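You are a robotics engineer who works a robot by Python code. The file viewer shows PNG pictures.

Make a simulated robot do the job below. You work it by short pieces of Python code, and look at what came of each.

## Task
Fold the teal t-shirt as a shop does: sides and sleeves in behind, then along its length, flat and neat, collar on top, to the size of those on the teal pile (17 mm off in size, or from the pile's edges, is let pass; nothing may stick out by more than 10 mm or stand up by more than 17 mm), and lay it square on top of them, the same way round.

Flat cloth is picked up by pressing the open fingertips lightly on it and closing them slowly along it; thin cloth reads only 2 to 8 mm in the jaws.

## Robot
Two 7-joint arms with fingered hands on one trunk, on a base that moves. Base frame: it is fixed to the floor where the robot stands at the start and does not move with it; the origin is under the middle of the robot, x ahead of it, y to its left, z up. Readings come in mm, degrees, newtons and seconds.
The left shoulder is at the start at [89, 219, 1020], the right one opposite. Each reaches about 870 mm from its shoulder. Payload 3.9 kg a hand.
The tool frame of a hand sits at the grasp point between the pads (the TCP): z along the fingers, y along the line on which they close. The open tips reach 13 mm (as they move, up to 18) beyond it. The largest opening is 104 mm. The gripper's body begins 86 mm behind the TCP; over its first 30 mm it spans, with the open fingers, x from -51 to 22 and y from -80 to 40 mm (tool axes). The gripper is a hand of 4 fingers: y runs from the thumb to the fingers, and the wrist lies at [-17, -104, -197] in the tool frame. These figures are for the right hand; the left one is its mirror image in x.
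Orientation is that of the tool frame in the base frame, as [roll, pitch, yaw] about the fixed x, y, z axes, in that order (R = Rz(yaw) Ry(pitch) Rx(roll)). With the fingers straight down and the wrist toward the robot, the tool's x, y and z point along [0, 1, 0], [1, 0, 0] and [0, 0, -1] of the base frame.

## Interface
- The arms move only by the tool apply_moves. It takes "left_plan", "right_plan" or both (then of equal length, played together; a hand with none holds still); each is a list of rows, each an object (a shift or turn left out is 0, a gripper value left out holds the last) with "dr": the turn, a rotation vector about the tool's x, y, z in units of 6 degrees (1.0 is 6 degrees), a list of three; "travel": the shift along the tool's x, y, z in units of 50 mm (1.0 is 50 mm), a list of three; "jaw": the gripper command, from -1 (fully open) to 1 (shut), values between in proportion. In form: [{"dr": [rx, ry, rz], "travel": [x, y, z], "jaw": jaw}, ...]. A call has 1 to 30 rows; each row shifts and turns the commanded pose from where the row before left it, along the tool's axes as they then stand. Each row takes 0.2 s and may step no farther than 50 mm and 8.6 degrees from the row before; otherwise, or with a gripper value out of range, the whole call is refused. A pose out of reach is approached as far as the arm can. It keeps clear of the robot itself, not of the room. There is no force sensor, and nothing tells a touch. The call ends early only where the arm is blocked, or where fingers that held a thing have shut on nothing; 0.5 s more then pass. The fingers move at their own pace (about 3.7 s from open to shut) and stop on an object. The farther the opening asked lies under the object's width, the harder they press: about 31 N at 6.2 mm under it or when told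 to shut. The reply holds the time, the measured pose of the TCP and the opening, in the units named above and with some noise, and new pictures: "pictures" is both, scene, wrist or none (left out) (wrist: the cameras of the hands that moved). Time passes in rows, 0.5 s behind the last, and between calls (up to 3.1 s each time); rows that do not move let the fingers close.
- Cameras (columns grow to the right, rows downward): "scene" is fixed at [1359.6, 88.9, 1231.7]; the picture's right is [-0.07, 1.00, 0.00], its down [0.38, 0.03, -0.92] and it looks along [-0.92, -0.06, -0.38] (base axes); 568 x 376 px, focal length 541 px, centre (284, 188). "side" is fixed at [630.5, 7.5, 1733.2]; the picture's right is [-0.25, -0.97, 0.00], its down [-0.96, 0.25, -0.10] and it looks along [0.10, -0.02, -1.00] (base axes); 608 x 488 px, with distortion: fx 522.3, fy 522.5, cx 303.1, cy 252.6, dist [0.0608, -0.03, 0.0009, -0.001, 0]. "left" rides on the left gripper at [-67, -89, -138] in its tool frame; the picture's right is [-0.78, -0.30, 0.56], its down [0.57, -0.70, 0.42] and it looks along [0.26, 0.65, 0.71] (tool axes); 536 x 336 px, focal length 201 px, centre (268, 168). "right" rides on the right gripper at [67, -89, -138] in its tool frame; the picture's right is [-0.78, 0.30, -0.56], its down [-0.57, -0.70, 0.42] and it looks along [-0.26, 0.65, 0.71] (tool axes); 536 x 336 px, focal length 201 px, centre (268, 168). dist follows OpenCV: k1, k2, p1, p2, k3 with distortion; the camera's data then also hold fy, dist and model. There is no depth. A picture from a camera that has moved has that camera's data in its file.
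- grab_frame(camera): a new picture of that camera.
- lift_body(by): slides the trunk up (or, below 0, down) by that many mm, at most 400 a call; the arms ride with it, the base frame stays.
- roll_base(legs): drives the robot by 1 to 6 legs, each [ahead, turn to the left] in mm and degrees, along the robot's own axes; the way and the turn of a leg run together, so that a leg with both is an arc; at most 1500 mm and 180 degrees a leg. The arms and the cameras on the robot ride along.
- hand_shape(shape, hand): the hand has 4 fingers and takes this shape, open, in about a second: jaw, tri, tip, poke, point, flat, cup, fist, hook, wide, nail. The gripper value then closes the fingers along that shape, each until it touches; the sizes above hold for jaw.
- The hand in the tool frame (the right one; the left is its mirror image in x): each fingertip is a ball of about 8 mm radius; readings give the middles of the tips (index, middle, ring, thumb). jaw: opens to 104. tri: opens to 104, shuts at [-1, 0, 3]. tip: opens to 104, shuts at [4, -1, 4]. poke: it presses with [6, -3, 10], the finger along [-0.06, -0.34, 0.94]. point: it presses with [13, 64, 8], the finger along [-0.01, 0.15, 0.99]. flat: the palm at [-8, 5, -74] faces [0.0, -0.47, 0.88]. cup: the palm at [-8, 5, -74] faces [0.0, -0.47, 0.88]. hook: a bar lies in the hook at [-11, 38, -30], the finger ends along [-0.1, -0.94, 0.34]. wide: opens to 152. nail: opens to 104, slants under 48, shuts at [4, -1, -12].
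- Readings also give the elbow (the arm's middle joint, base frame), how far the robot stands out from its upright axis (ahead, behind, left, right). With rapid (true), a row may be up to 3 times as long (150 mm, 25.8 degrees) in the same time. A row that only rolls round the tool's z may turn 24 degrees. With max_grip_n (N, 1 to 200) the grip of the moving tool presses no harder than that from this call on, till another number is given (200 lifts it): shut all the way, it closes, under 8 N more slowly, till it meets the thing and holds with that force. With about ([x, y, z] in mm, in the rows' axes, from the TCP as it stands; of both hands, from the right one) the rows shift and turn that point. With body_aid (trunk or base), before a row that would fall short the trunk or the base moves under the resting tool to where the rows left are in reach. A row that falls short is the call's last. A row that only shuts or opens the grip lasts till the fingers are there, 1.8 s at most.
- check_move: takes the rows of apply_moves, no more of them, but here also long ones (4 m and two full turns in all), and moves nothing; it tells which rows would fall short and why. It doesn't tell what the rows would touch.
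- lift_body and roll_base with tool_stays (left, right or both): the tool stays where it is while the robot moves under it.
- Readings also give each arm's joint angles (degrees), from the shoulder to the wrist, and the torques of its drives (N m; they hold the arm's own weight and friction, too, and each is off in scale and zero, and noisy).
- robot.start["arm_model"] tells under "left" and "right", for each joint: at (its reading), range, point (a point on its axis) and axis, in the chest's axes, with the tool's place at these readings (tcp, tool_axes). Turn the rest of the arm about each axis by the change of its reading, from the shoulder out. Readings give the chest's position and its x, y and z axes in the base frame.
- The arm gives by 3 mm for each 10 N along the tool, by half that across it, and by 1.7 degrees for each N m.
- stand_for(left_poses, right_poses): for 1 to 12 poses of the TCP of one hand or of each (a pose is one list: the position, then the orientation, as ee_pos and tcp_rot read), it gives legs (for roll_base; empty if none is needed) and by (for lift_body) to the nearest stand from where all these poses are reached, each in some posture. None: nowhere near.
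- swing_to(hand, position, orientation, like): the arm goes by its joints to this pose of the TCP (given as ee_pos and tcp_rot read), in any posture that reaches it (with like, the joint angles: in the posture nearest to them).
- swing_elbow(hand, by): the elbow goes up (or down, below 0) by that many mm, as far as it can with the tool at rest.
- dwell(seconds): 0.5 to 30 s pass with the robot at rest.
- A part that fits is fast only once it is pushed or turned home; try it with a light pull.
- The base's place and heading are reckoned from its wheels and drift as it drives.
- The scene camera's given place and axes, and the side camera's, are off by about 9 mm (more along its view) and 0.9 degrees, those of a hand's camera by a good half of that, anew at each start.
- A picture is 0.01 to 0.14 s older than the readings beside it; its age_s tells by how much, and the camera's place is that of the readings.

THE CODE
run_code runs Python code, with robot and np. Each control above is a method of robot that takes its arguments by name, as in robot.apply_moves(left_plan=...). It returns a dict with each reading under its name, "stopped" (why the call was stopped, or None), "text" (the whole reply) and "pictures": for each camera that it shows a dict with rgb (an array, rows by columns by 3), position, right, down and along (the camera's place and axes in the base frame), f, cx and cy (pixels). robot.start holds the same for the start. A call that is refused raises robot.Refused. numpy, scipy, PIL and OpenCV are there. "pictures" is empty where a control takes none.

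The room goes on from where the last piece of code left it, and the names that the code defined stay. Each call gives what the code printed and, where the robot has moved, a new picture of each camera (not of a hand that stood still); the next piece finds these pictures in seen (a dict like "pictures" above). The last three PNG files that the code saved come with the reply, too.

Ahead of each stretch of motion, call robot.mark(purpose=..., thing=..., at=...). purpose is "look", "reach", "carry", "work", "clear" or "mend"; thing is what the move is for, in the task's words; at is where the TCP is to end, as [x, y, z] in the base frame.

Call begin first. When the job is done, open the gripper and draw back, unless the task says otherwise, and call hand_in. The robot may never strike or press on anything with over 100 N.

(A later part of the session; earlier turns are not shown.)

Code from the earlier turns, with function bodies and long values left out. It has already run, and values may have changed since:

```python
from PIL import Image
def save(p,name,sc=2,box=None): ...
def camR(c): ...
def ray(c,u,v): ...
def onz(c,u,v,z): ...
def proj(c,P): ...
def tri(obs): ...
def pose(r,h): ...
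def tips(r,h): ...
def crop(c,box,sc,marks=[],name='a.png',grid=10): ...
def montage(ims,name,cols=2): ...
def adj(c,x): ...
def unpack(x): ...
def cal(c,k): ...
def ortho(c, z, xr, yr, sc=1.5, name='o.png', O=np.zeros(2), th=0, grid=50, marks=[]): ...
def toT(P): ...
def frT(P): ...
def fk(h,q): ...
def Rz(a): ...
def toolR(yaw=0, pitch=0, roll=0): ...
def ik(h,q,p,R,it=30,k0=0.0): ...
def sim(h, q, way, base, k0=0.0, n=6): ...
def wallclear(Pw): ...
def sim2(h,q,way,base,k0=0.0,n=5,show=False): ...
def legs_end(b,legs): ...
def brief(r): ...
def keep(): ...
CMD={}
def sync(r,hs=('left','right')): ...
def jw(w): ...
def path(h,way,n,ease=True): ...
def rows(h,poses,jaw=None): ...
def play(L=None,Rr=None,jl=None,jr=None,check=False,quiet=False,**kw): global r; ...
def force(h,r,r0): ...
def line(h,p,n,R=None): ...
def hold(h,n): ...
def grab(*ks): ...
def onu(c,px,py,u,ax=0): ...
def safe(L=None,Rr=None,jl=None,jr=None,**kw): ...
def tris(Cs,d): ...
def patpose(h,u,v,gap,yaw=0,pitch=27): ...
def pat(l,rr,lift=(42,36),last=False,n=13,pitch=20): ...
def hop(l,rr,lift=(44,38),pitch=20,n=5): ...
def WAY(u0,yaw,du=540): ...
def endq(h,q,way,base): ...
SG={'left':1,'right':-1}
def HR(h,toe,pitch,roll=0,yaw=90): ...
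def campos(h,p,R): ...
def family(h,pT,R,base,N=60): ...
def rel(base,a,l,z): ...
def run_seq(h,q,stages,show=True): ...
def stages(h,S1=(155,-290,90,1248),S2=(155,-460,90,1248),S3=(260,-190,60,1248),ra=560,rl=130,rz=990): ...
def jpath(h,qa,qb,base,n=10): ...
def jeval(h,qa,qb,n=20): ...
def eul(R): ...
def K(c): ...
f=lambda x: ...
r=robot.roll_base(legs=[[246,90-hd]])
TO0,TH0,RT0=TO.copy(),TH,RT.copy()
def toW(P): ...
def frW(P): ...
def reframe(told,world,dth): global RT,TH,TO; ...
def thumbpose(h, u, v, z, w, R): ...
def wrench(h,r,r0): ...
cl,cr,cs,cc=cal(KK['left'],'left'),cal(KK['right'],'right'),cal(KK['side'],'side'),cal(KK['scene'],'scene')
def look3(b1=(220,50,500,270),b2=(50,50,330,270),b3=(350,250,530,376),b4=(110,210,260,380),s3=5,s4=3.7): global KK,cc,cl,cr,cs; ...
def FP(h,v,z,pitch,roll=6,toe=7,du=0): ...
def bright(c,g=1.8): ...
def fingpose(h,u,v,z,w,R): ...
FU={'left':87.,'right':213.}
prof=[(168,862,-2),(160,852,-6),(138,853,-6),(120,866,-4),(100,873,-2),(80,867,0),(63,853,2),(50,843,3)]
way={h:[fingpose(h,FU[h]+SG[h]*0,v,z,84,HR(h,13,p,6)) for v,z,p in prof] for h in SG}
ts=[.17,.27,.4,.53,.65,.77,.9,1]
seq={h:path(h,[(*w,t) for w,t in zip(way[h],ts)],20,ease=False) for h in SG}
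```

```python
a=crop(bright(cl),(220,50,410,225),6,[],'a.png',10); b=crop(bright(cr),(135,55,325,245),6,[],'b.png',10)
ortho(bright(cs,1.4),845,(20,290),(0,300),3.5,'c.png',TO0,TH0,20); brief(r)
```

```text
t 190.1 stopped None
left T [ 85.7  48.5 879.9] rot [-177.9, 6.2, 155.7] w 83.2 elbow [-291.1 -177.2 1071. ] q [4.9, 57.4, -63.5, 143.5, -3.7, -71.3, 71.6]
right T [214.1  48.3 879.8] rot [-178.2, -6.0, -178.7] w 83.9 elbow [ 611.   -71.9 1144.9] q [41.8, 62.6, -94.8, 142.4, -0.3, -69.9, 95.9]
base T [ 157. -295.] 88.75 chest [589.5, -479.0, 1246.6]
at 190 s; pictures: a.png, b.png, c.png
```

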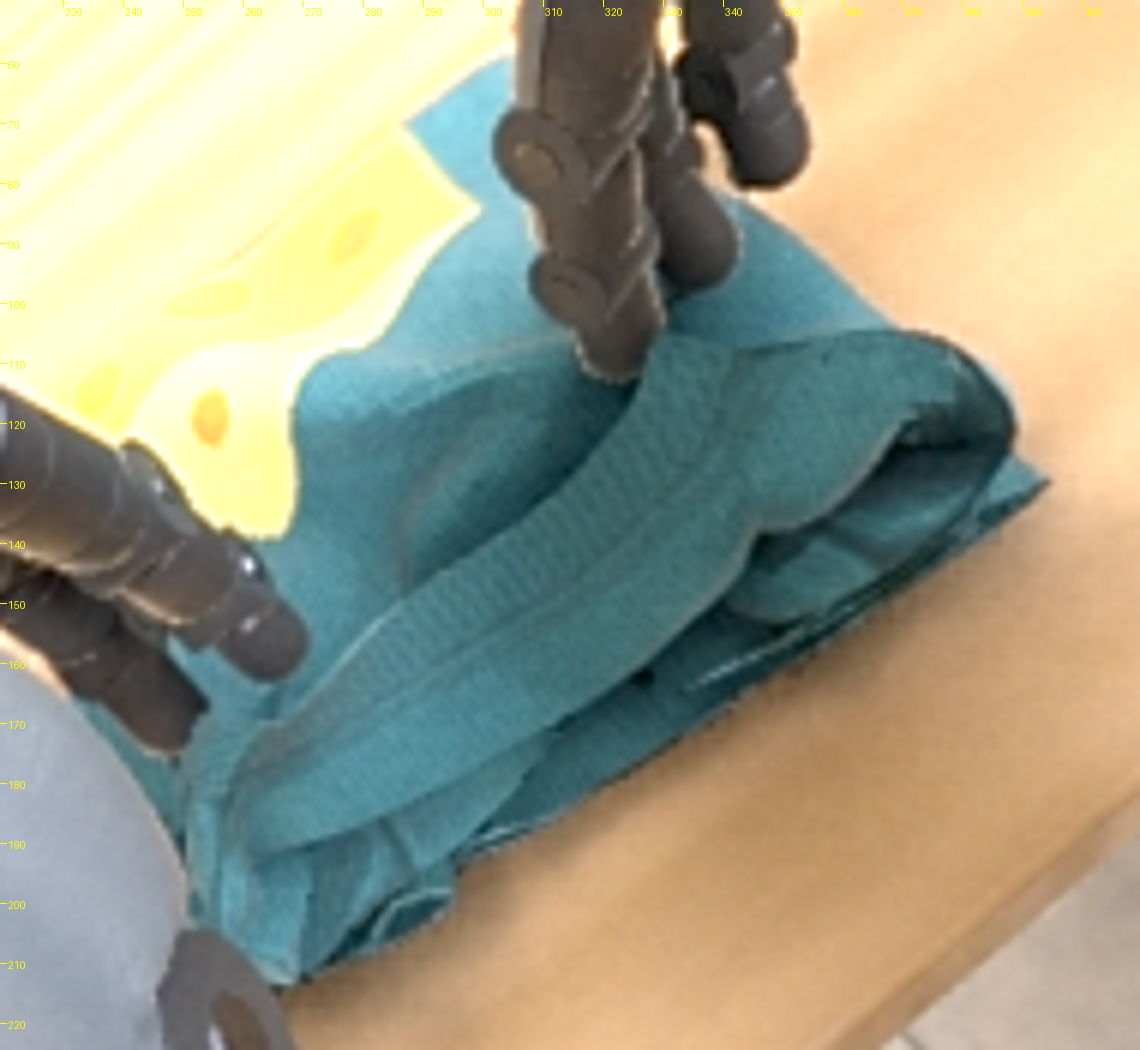

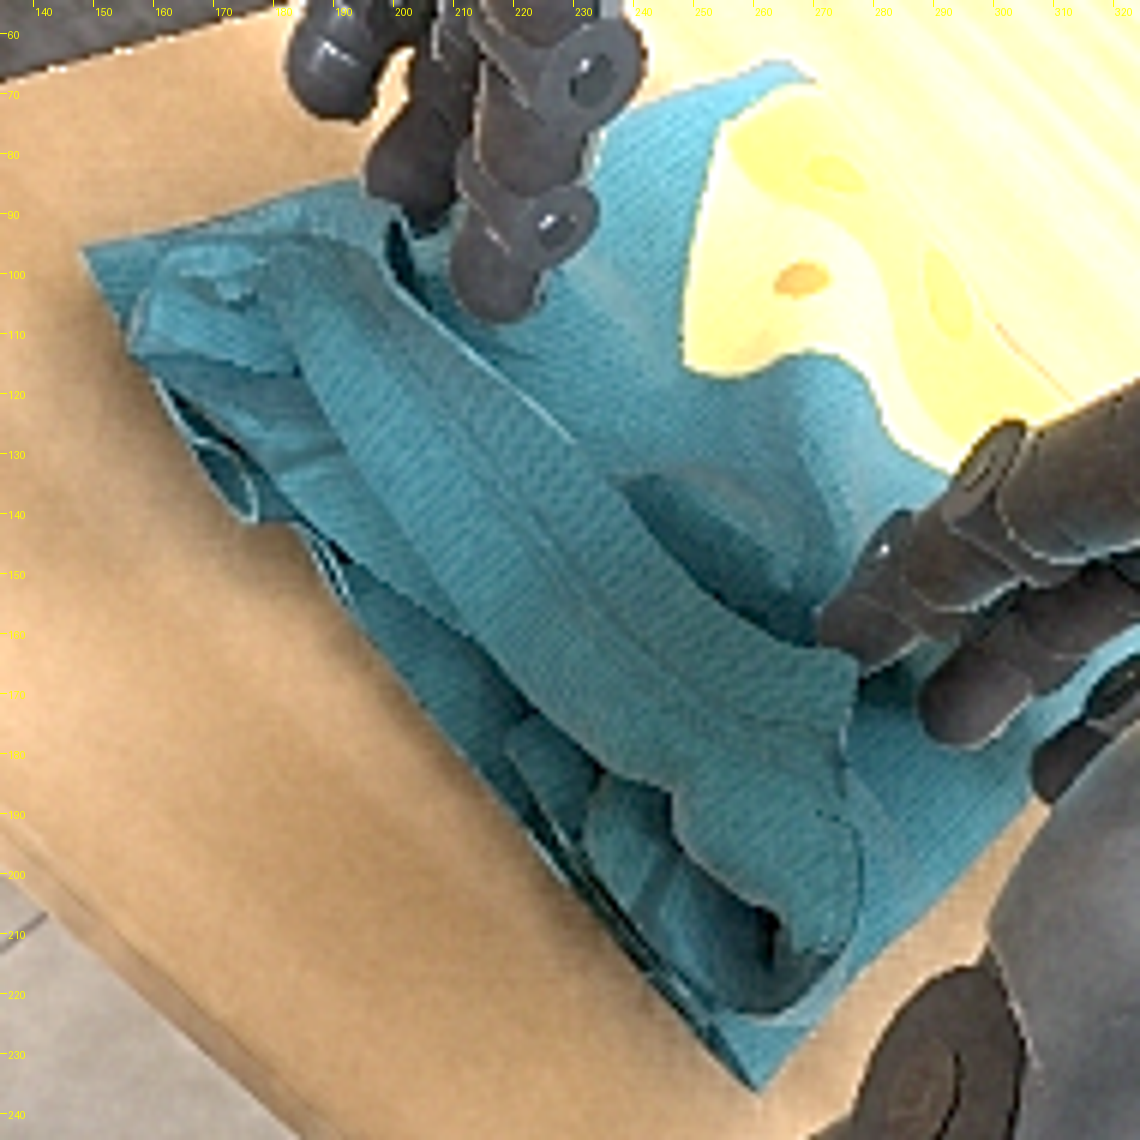

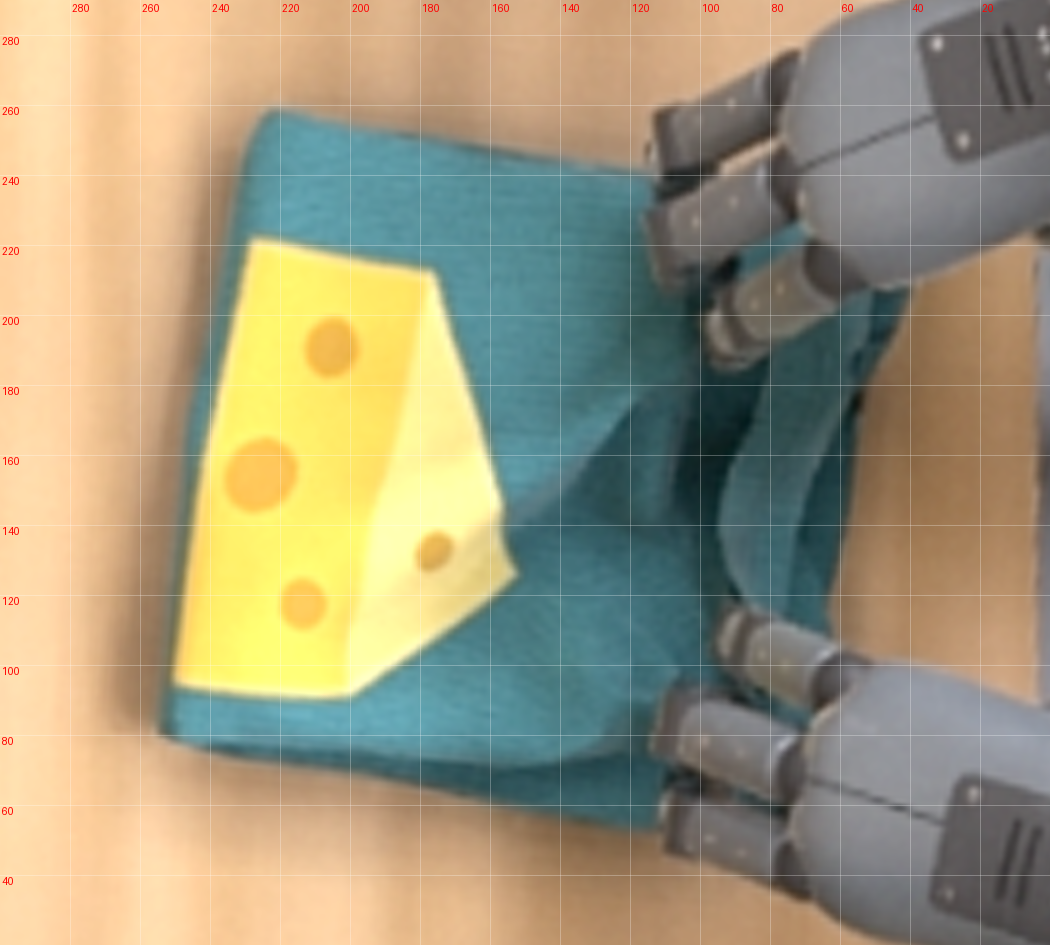

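```python
robot.mark(purpose='work',thing='smooth the collar of the teal t-shirt',at=frT([150,-30,845]).tolist())
r=robot.roll_base(legs=[[-160,0]],tool_stays='both')
brief(r); sync(r)
look3((130,0,536,336),(0,0,406,336),(90,150,380,376),(200,180,450,400),3.3,3.4)
```

```text
t 193.9 stopped None
left T [ 87.6  51.1 880.3] rot [-178.2, 6.2, 155.6] w 83.2 elbow [-255.7 -239.4 1069. ] q [24.3, 49.0, -55.1, 121.5, 19.9, -65.9, 61.9]
right T [215.3  50.4 879.1] rot [-178.2, -6.2, -178.8] w 83.9 elbow [ 579.6 -177.  1174.1] q [55.2, 57.4, -87.0, 120.3, 23.3, -54.4, 85.6]
base T [ 152.7 -451.2] 88.65 chest [554.9, -632.7, 1246.8]
at 194 s; pictures: scene, side, b.png
```

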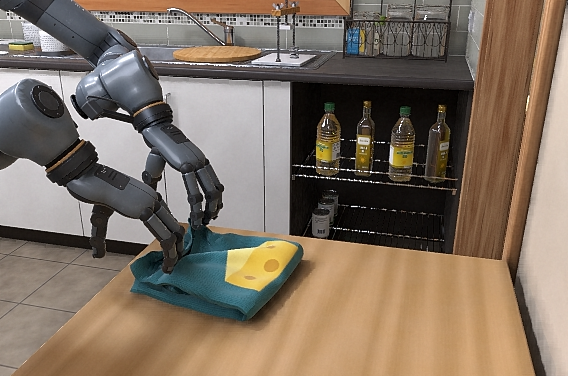

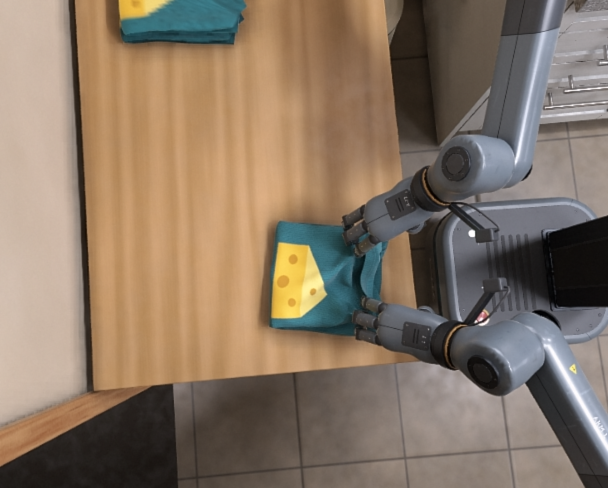

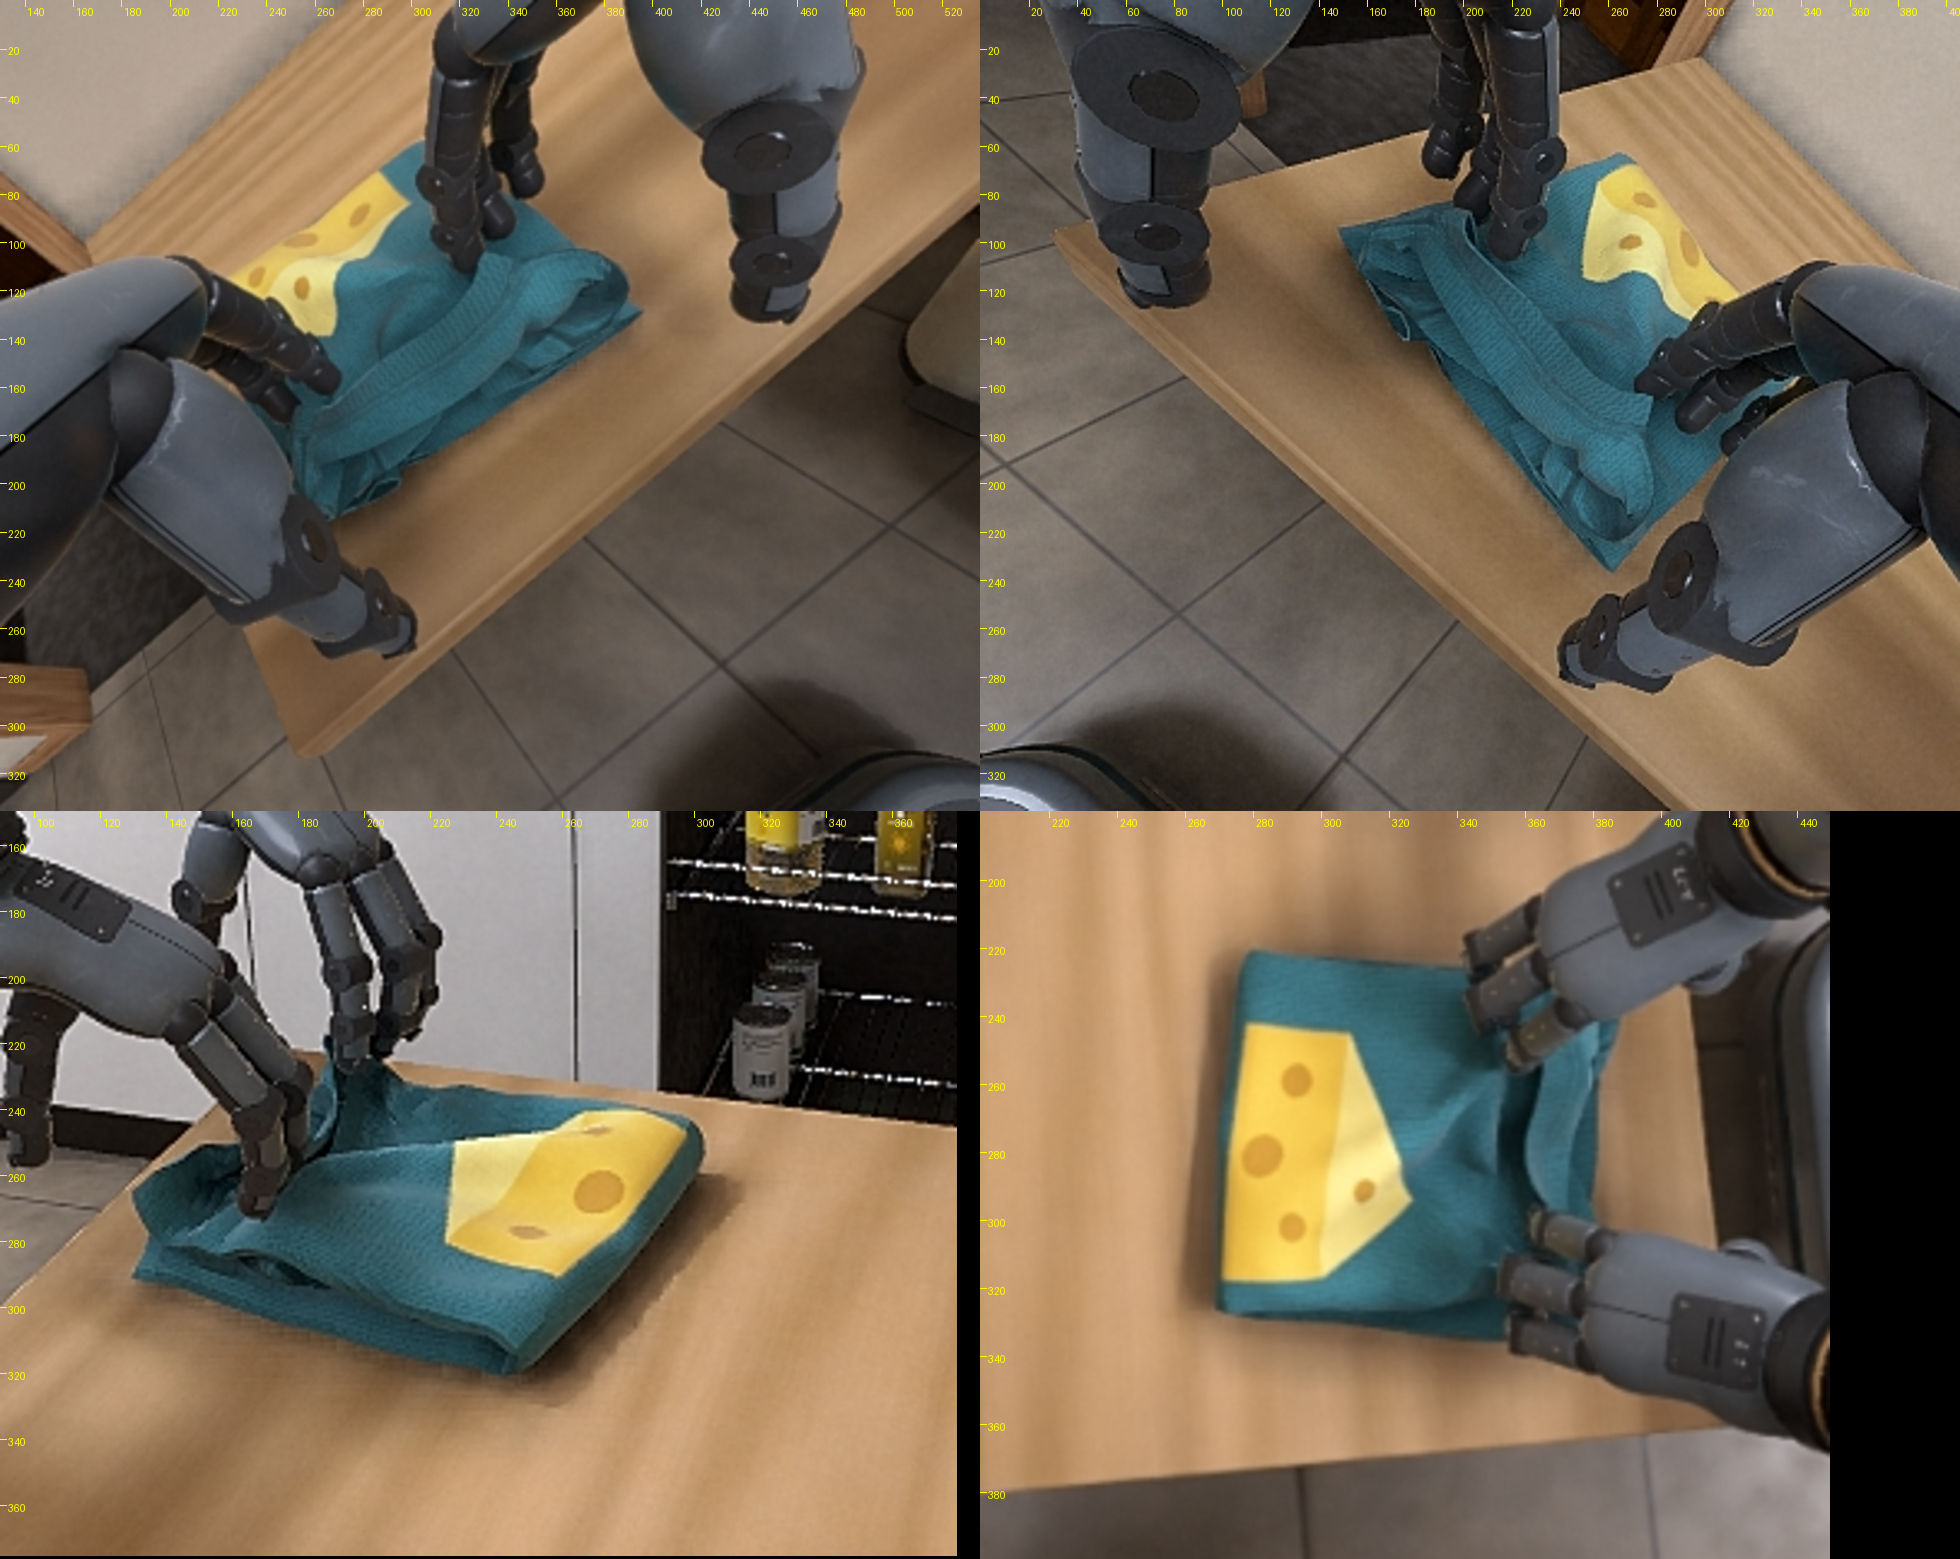

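```python
reframe((151.5,50.8),(150,48.4),0); sync(r)
PP={'left':[(85,88,868,-2),(82,68,869,0),(79,52,860,2),(77,40,849,3),(76,35,843,3)],'right':[(207,84,868,-2),(203,58,869,0),(200,40,860,2),(198,27,849,3),(197,21,843,3)]}
seq={h:path(h,[(*fingpose(h,u,v,z,84,HR(h,13,p,6)),t) for (u,v,z,p),t in zip(PP[h],(.2,.45,.68,.88,1))],13,ease=False) for h in SG}
x=safe(seq['left'],seq['right'],quiet=True)
look3((130,0,536,336),(0,0,406,336),(50,150,340,376),(230,180,480,400),3.3,3.4)
```

```text
left err [ 0.4  0.  -0.1] ang [ 0.2 -0.3  0. ] w 83.2 tq [6.28, 3.83, 4.93, 6.47, -1.24, 0.73, 0.04]
right err [ 0.1  0.3 -0.2] ang [ 0.3  0.  -0. ] w 83.9 tq [8.17, 3.54, 4.93, 4.41, -1.6, 0.21, 0.16]
at 197 s; pictures: scene, right, left, side, b.png
```

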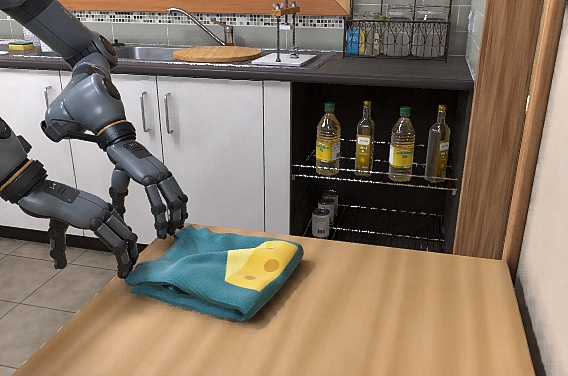

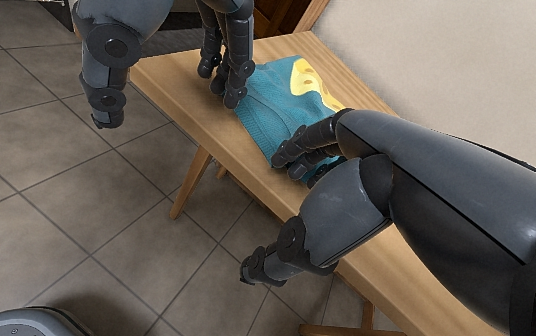

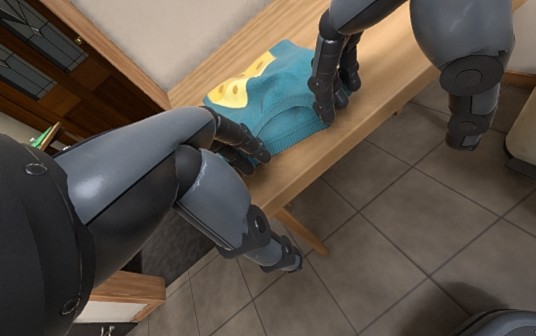

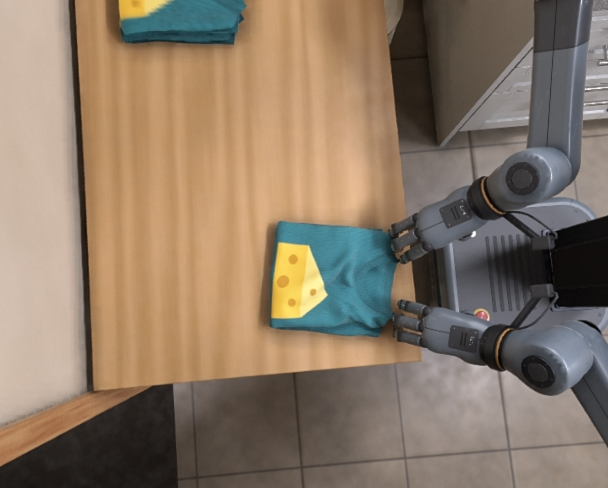

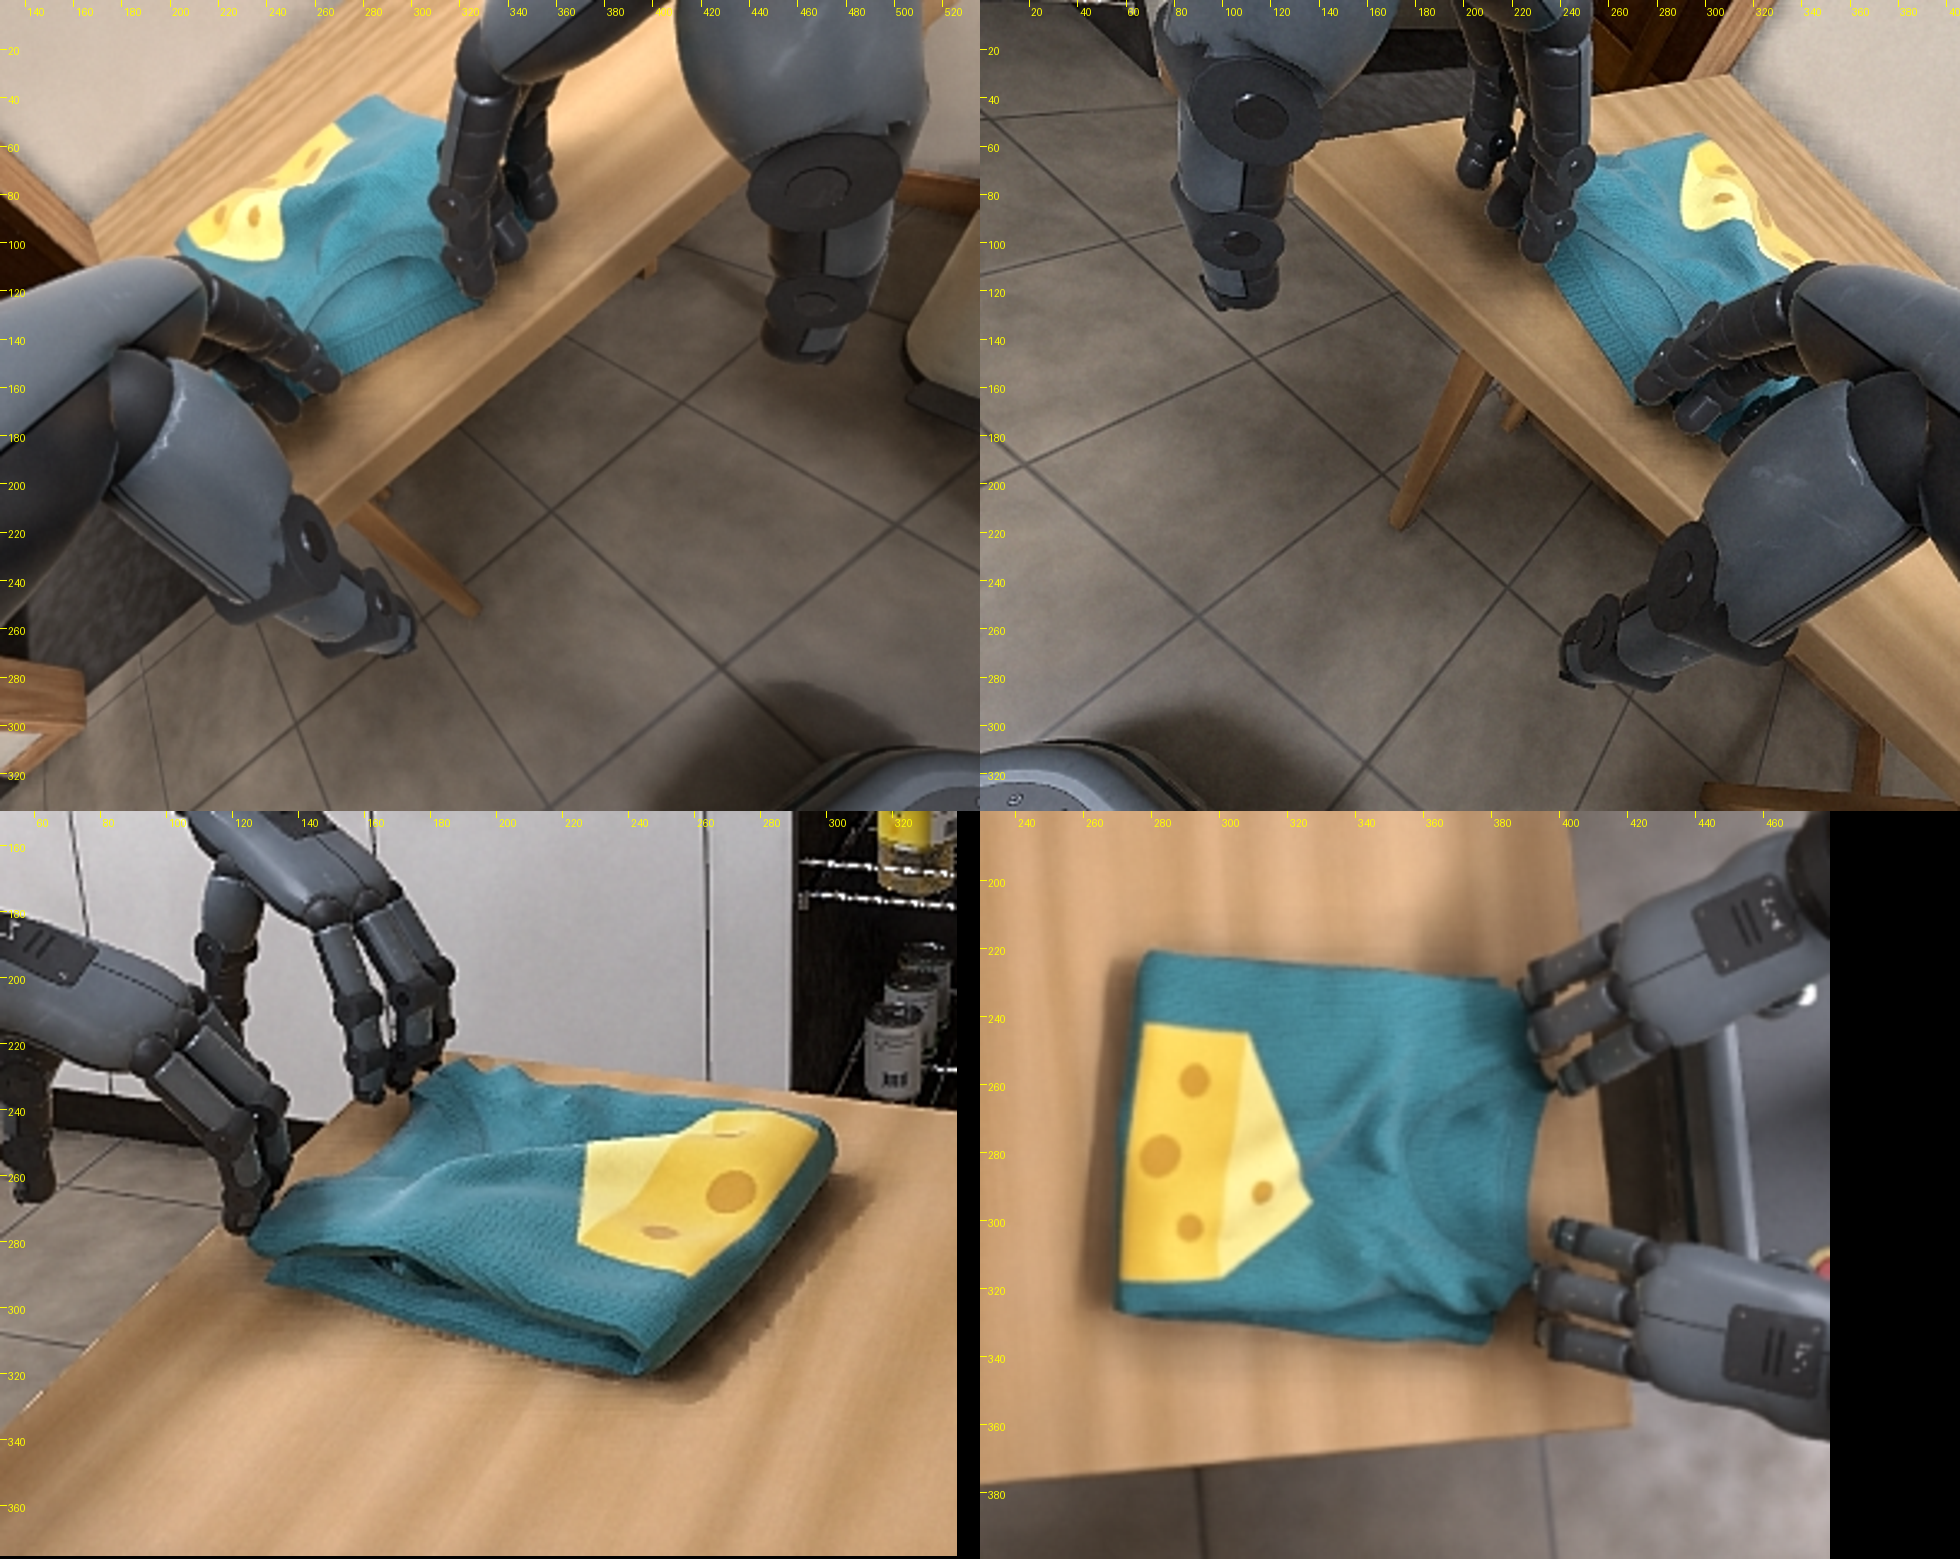

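```python
def gm(cam,n=4):
    ps=[grab(cam)[0] for _ in range(n)]; d=dict(ps[-1]); d['rgb']=np.mean([p['rgb'].astype('f4') for p in ps],0).astype('u1'); return cal(d,cam)
cs=gm('side'); cc=gm('scene')
ortho(bright(cs,1.2),840,(20,290),(-10,290),3.6,'a.png',TO0,TH0,20)
crop(bright(cc,1.2),(110,210,320,335),7,[],'b.png',10)
for n,(p,q) in {'big':((271.8,264.8),(282.5,280.5)),'far':((249,277.5),(292.5,258.5)),'near':((271,247),(291,301.7)),'cornerfar':((225,281),(308.3,244.7)),'botfar':((259,291),(277.7,242))}.items():
    P,e=tri([(cc,*p),(cs,*q)]); print(n,toW(P),e)
```

```text
big [154.6 226.2 852.1] [array([-0.5,  0. ]), array([-0.4,  0.2])]
far [191.  205.3 849.4] [array([ 0.2, -0. ]), array([ 0.1, -0.1])]
near [117.7 214.6 859.8] [array([-0.5,  0. ]), array([-0.4,  0.2])]
cornerfar [211.7 177.4 851.7] [array([-0.6, -0. ]), array([-0.4,  0.2])]
botfar [221.2 228.4 850.4] [array([-0.,  0.]), array([-0.,  0.])]
at 197 s; pictures: a.png, b.png
```

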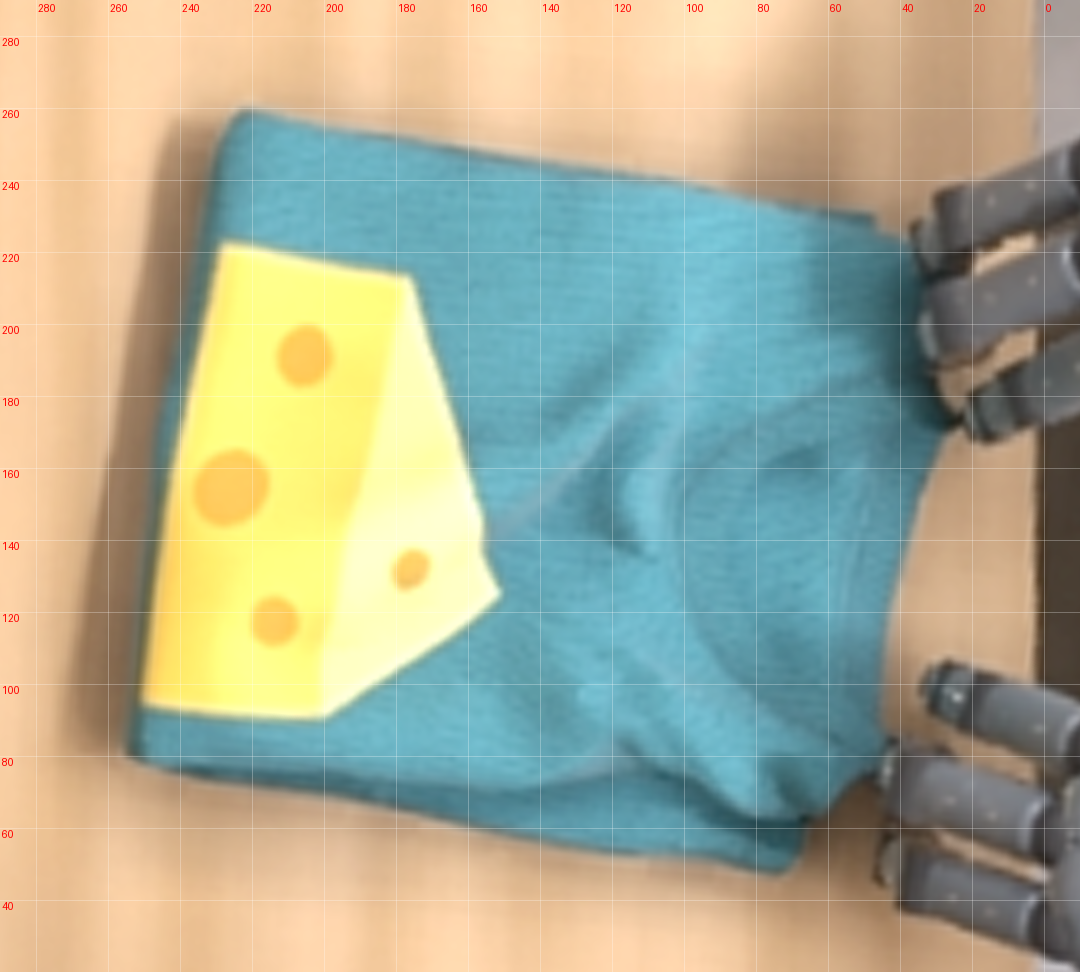

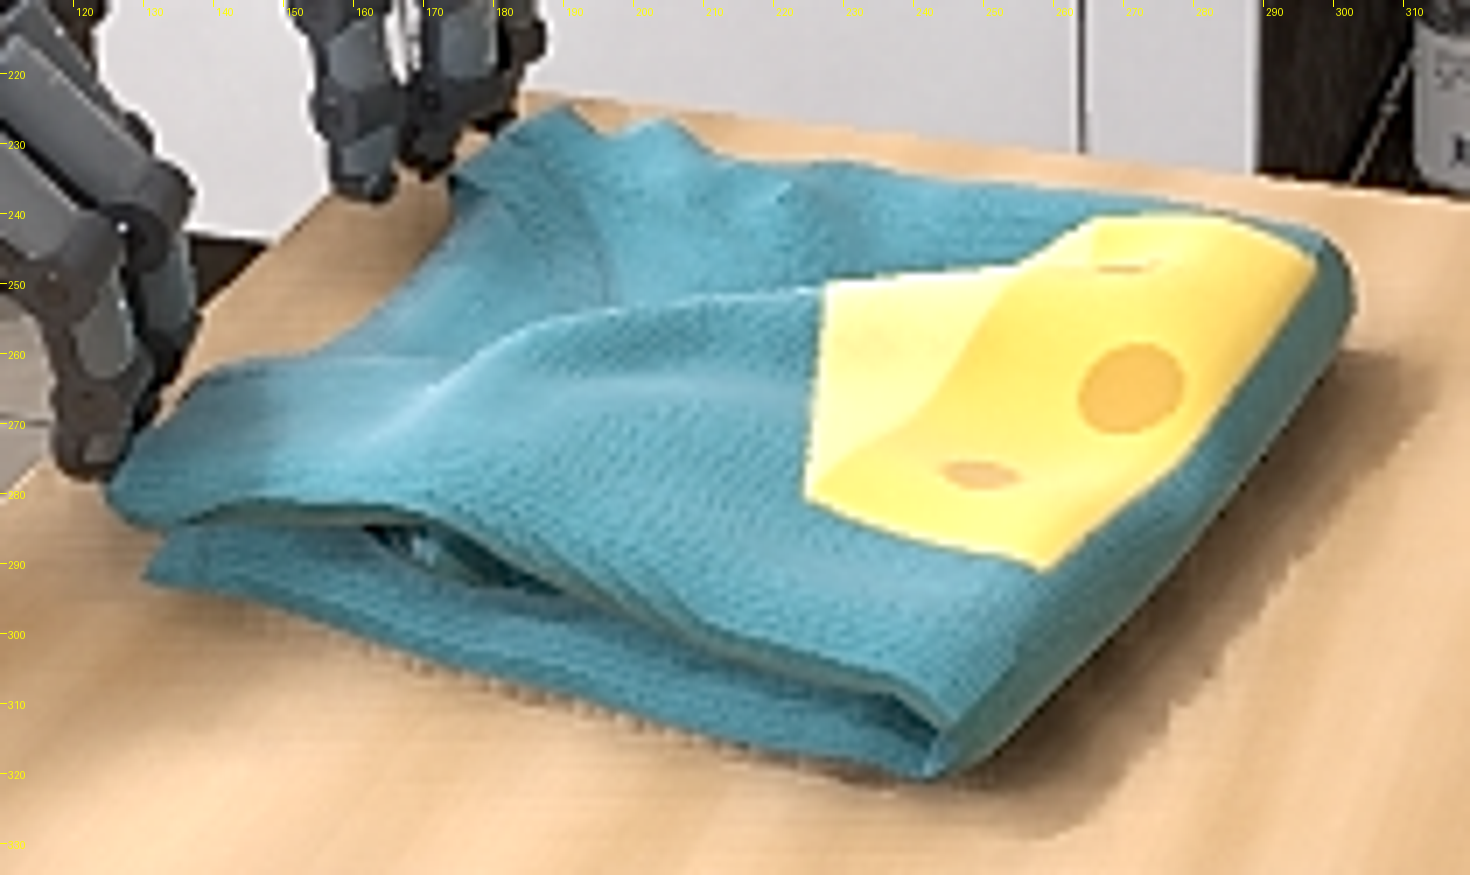

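```python
PK={'F':np.array([170,243.]),'th':-8.}
def pk(a,b):
    t=np.radians(PK['th']); return PK['F']+a*np.array([np.cos(t),np.sin(t)])+b*np.array([-np.sin(t),np.cos(t)])
ZT={'left':823.5,'right':823.5}
def PT(h,a,b,gap,toe,pitch=22):
    u,v=pk(a,b); return patpose(h,u,v,gap,90+PK['th']-SG[h]*toe,pitch)
robot.mark(purpose='work',thing='pat the teal t-shirt flat',at=frT(PT('right',40,-75,0,20)[0]).tolist())
L=path('left',[(CMD['left'][0]+[-2,-4,22],CMD['left'][1]),(np.array([45,15,900.]),HR('left',32,12,0))],7)
Rr=path('right',[(CMD['right'][0]+[2,-4,22],CMD['right'][1]),(np.array([215,5,900.]),HR('right',12,12,0))],7)
x=safe(L,Rr,quiet=True)
for h in SG: r=robot.hand_shape(shape='flat',hand=h)
r0=r
for n,(h,p) in {'R':('right',PT('right',42,-72,0,18)),'L':('left',PT('left',-22,-72,0,32))}.items():
    print(n,p[0],'cam',campos(h,*p)); print(p[0]+np.array(r[h+'_fingertips'])@p[1].T)
```

```text
left err [-0.6  0.8 -0.5] ang [0.3 0.1 0.2] w 83.2 tq [6.86, 6.19, 6.56, 5.28, -1.11, 0.63, 0.06]
right err [-0.6  0.4  0.3] ang [0.1 0.  0.3] w 83.9 tq [8.61, 3.82, 5.44, 3.96, -1.52, 0.09, 0.16]
R [206.6  74.3 774.8] cam [163.9 -69.6 869.4]
[[177.1 149.5 832.5]
 [202.  164.4 825.7]
 [230.5 157.1 823.5]
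 [153.8  95.5 835.2]]
L [ 88.2  97.9 774.6] cam [ 53.3 -48.  869.2]
[[151.5 147.7 833.4]
 [138.4 175.3 832.6]
 [110.7 185.2 833.4]
 [141.8  97.9 839.2]]
at 201 s; pictures: scene, right, left, side
```

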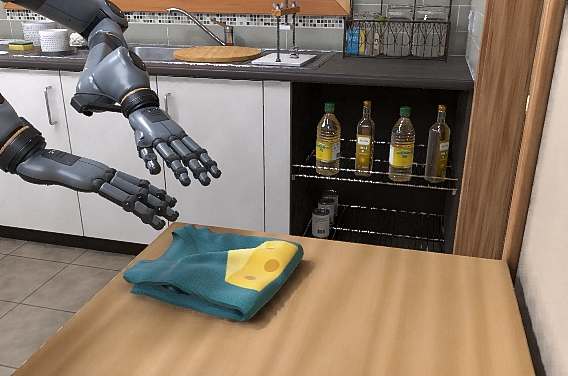

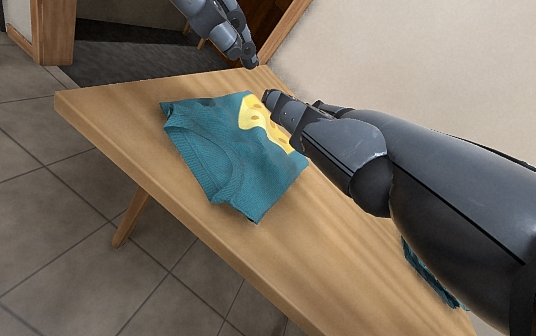

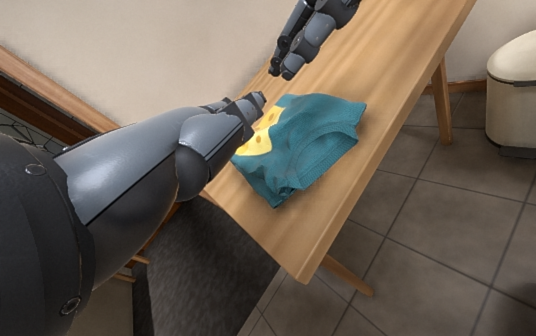

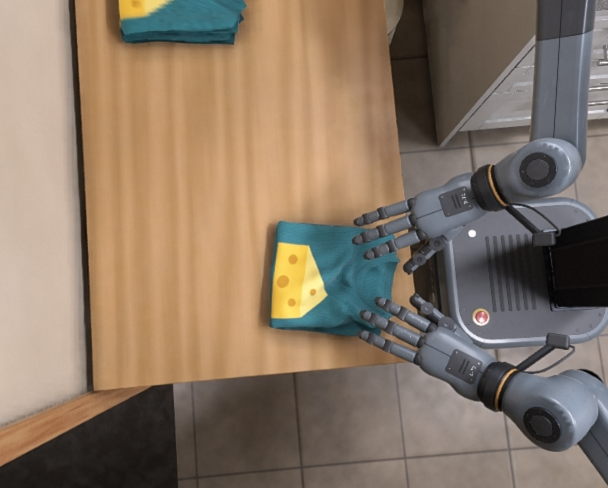

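```python
cl,cr=gm('left'),gm('right')
a=crop(bright(cl,1.3),(215,75,385,220),6,[],None,10); b=crop(bright(cr,1.3),(150,80,320,230),6,[],None,10)
im=Image.new('RGB',(2040,900)); im.paste(a,(0,0)); im.paste(b,(1020,0)); im.save('a.png')
r=robot.grab_frame(camera='left'); print(r.keys()); r=r0
```

```text
dict_keys(['stopped', 'text', 'taken', 'pictures'])
at 201 s; pictures: none, as the robot has not moved
```

```python
im.save('b.png')
```

```text
at 201 s; pictures: none, as the robot has not moved
```

```python
a.save('a.png'); b.save('b.png')
```

```text
at 201 s; pictures: a.png, b.png
```

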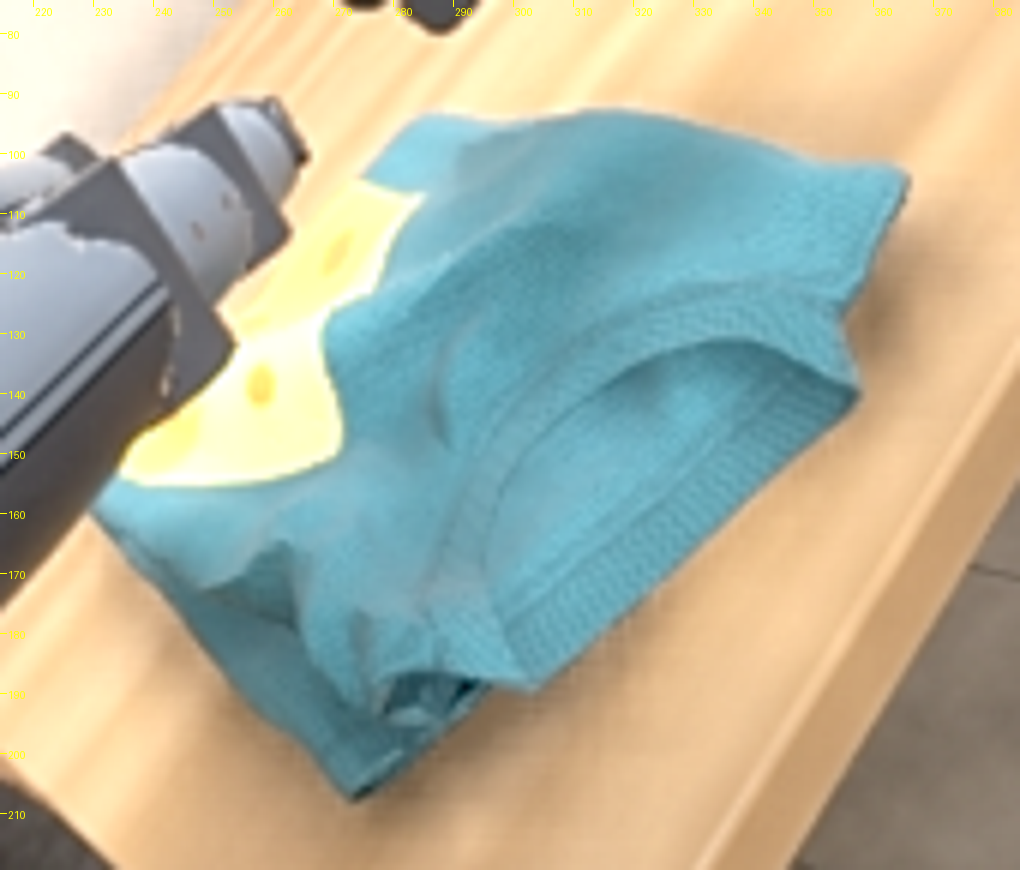

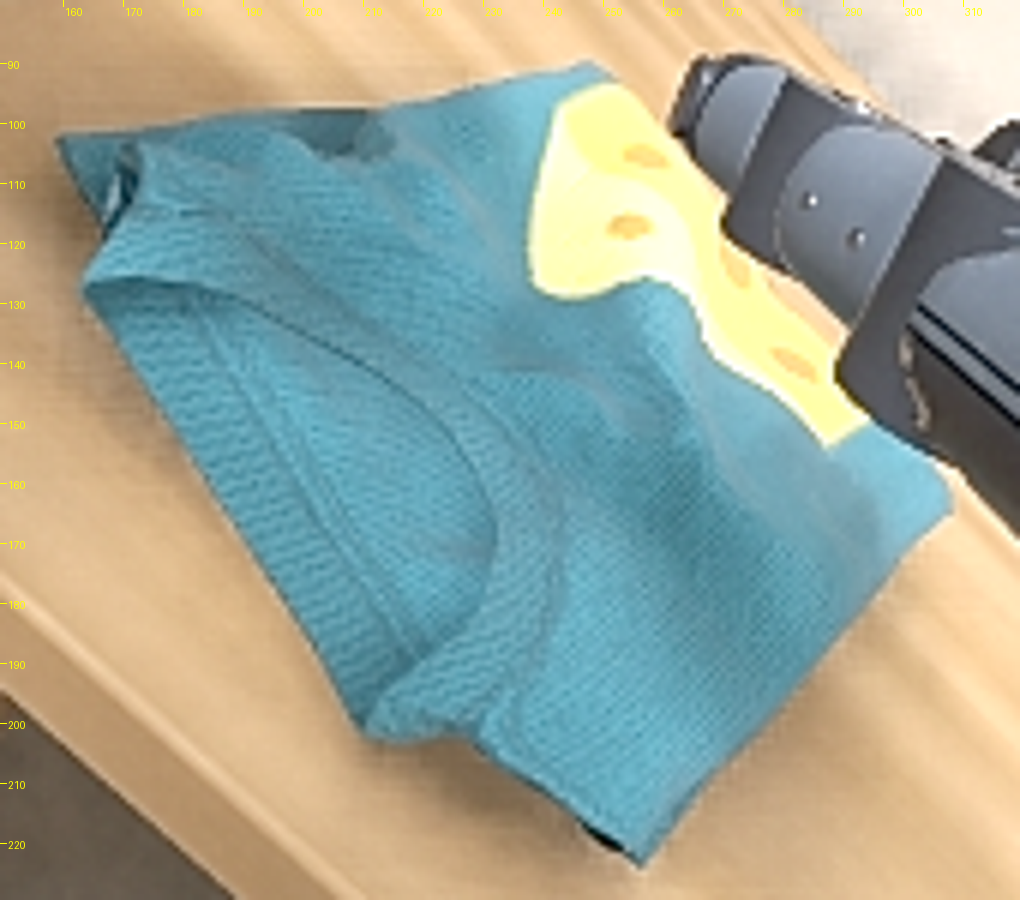

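```python
robot.mark(purpose='work',thing='smooth the teal t-shirt flat',at=frT(PT('right',46,-70,0,16)[0]).tolist())
Rr=path('right',[(*PT('right',48,-72,62,16),.45),(*PT('right',47,-70,25,16),.7),(*PT('right',46,-70,0,16),1)],13)
L=path('left',[PT('left',-34,-104,58,45,12)],13)
x=safe(L,Rr,quiet=True)
print(force('right',r,r0)); 
for h in SG: print(toT(tips(r,h)))
look3((130,0,536,336),(0,0,406,336),(50,150,340,376),(230,180,480,400),3.3,3.4)
```

```text
left err [-0.6 -0.5  0.6] ang [ 0.   0.1 -0.1] w 96.1 tq [11.06, 7.47, 8.0, 2.98, -0.79, 0.98, 0.07]
right err [-0.6  1.1  3.7] ang [-1.1 -0.1  0.3] w 0.0 tq [6.59, 1.89, 2.75, 2.65, -0.22, 0.41, 0.14]
[  4.8   4.3 -11.2]
[[128.5 115.4 894. ]
 [121.5 145.  891.1]
 [ 96.9 161.  893.7]
 [109.3  69.9 907.4]]
[[180.  152.7 840.3]
 [205.9 167.5 838.5]
 [235.2 161.1 839.9]
 [162.3 104.  843.9]]
at 204 s; pictures: scene, right, left, side, b.png
```

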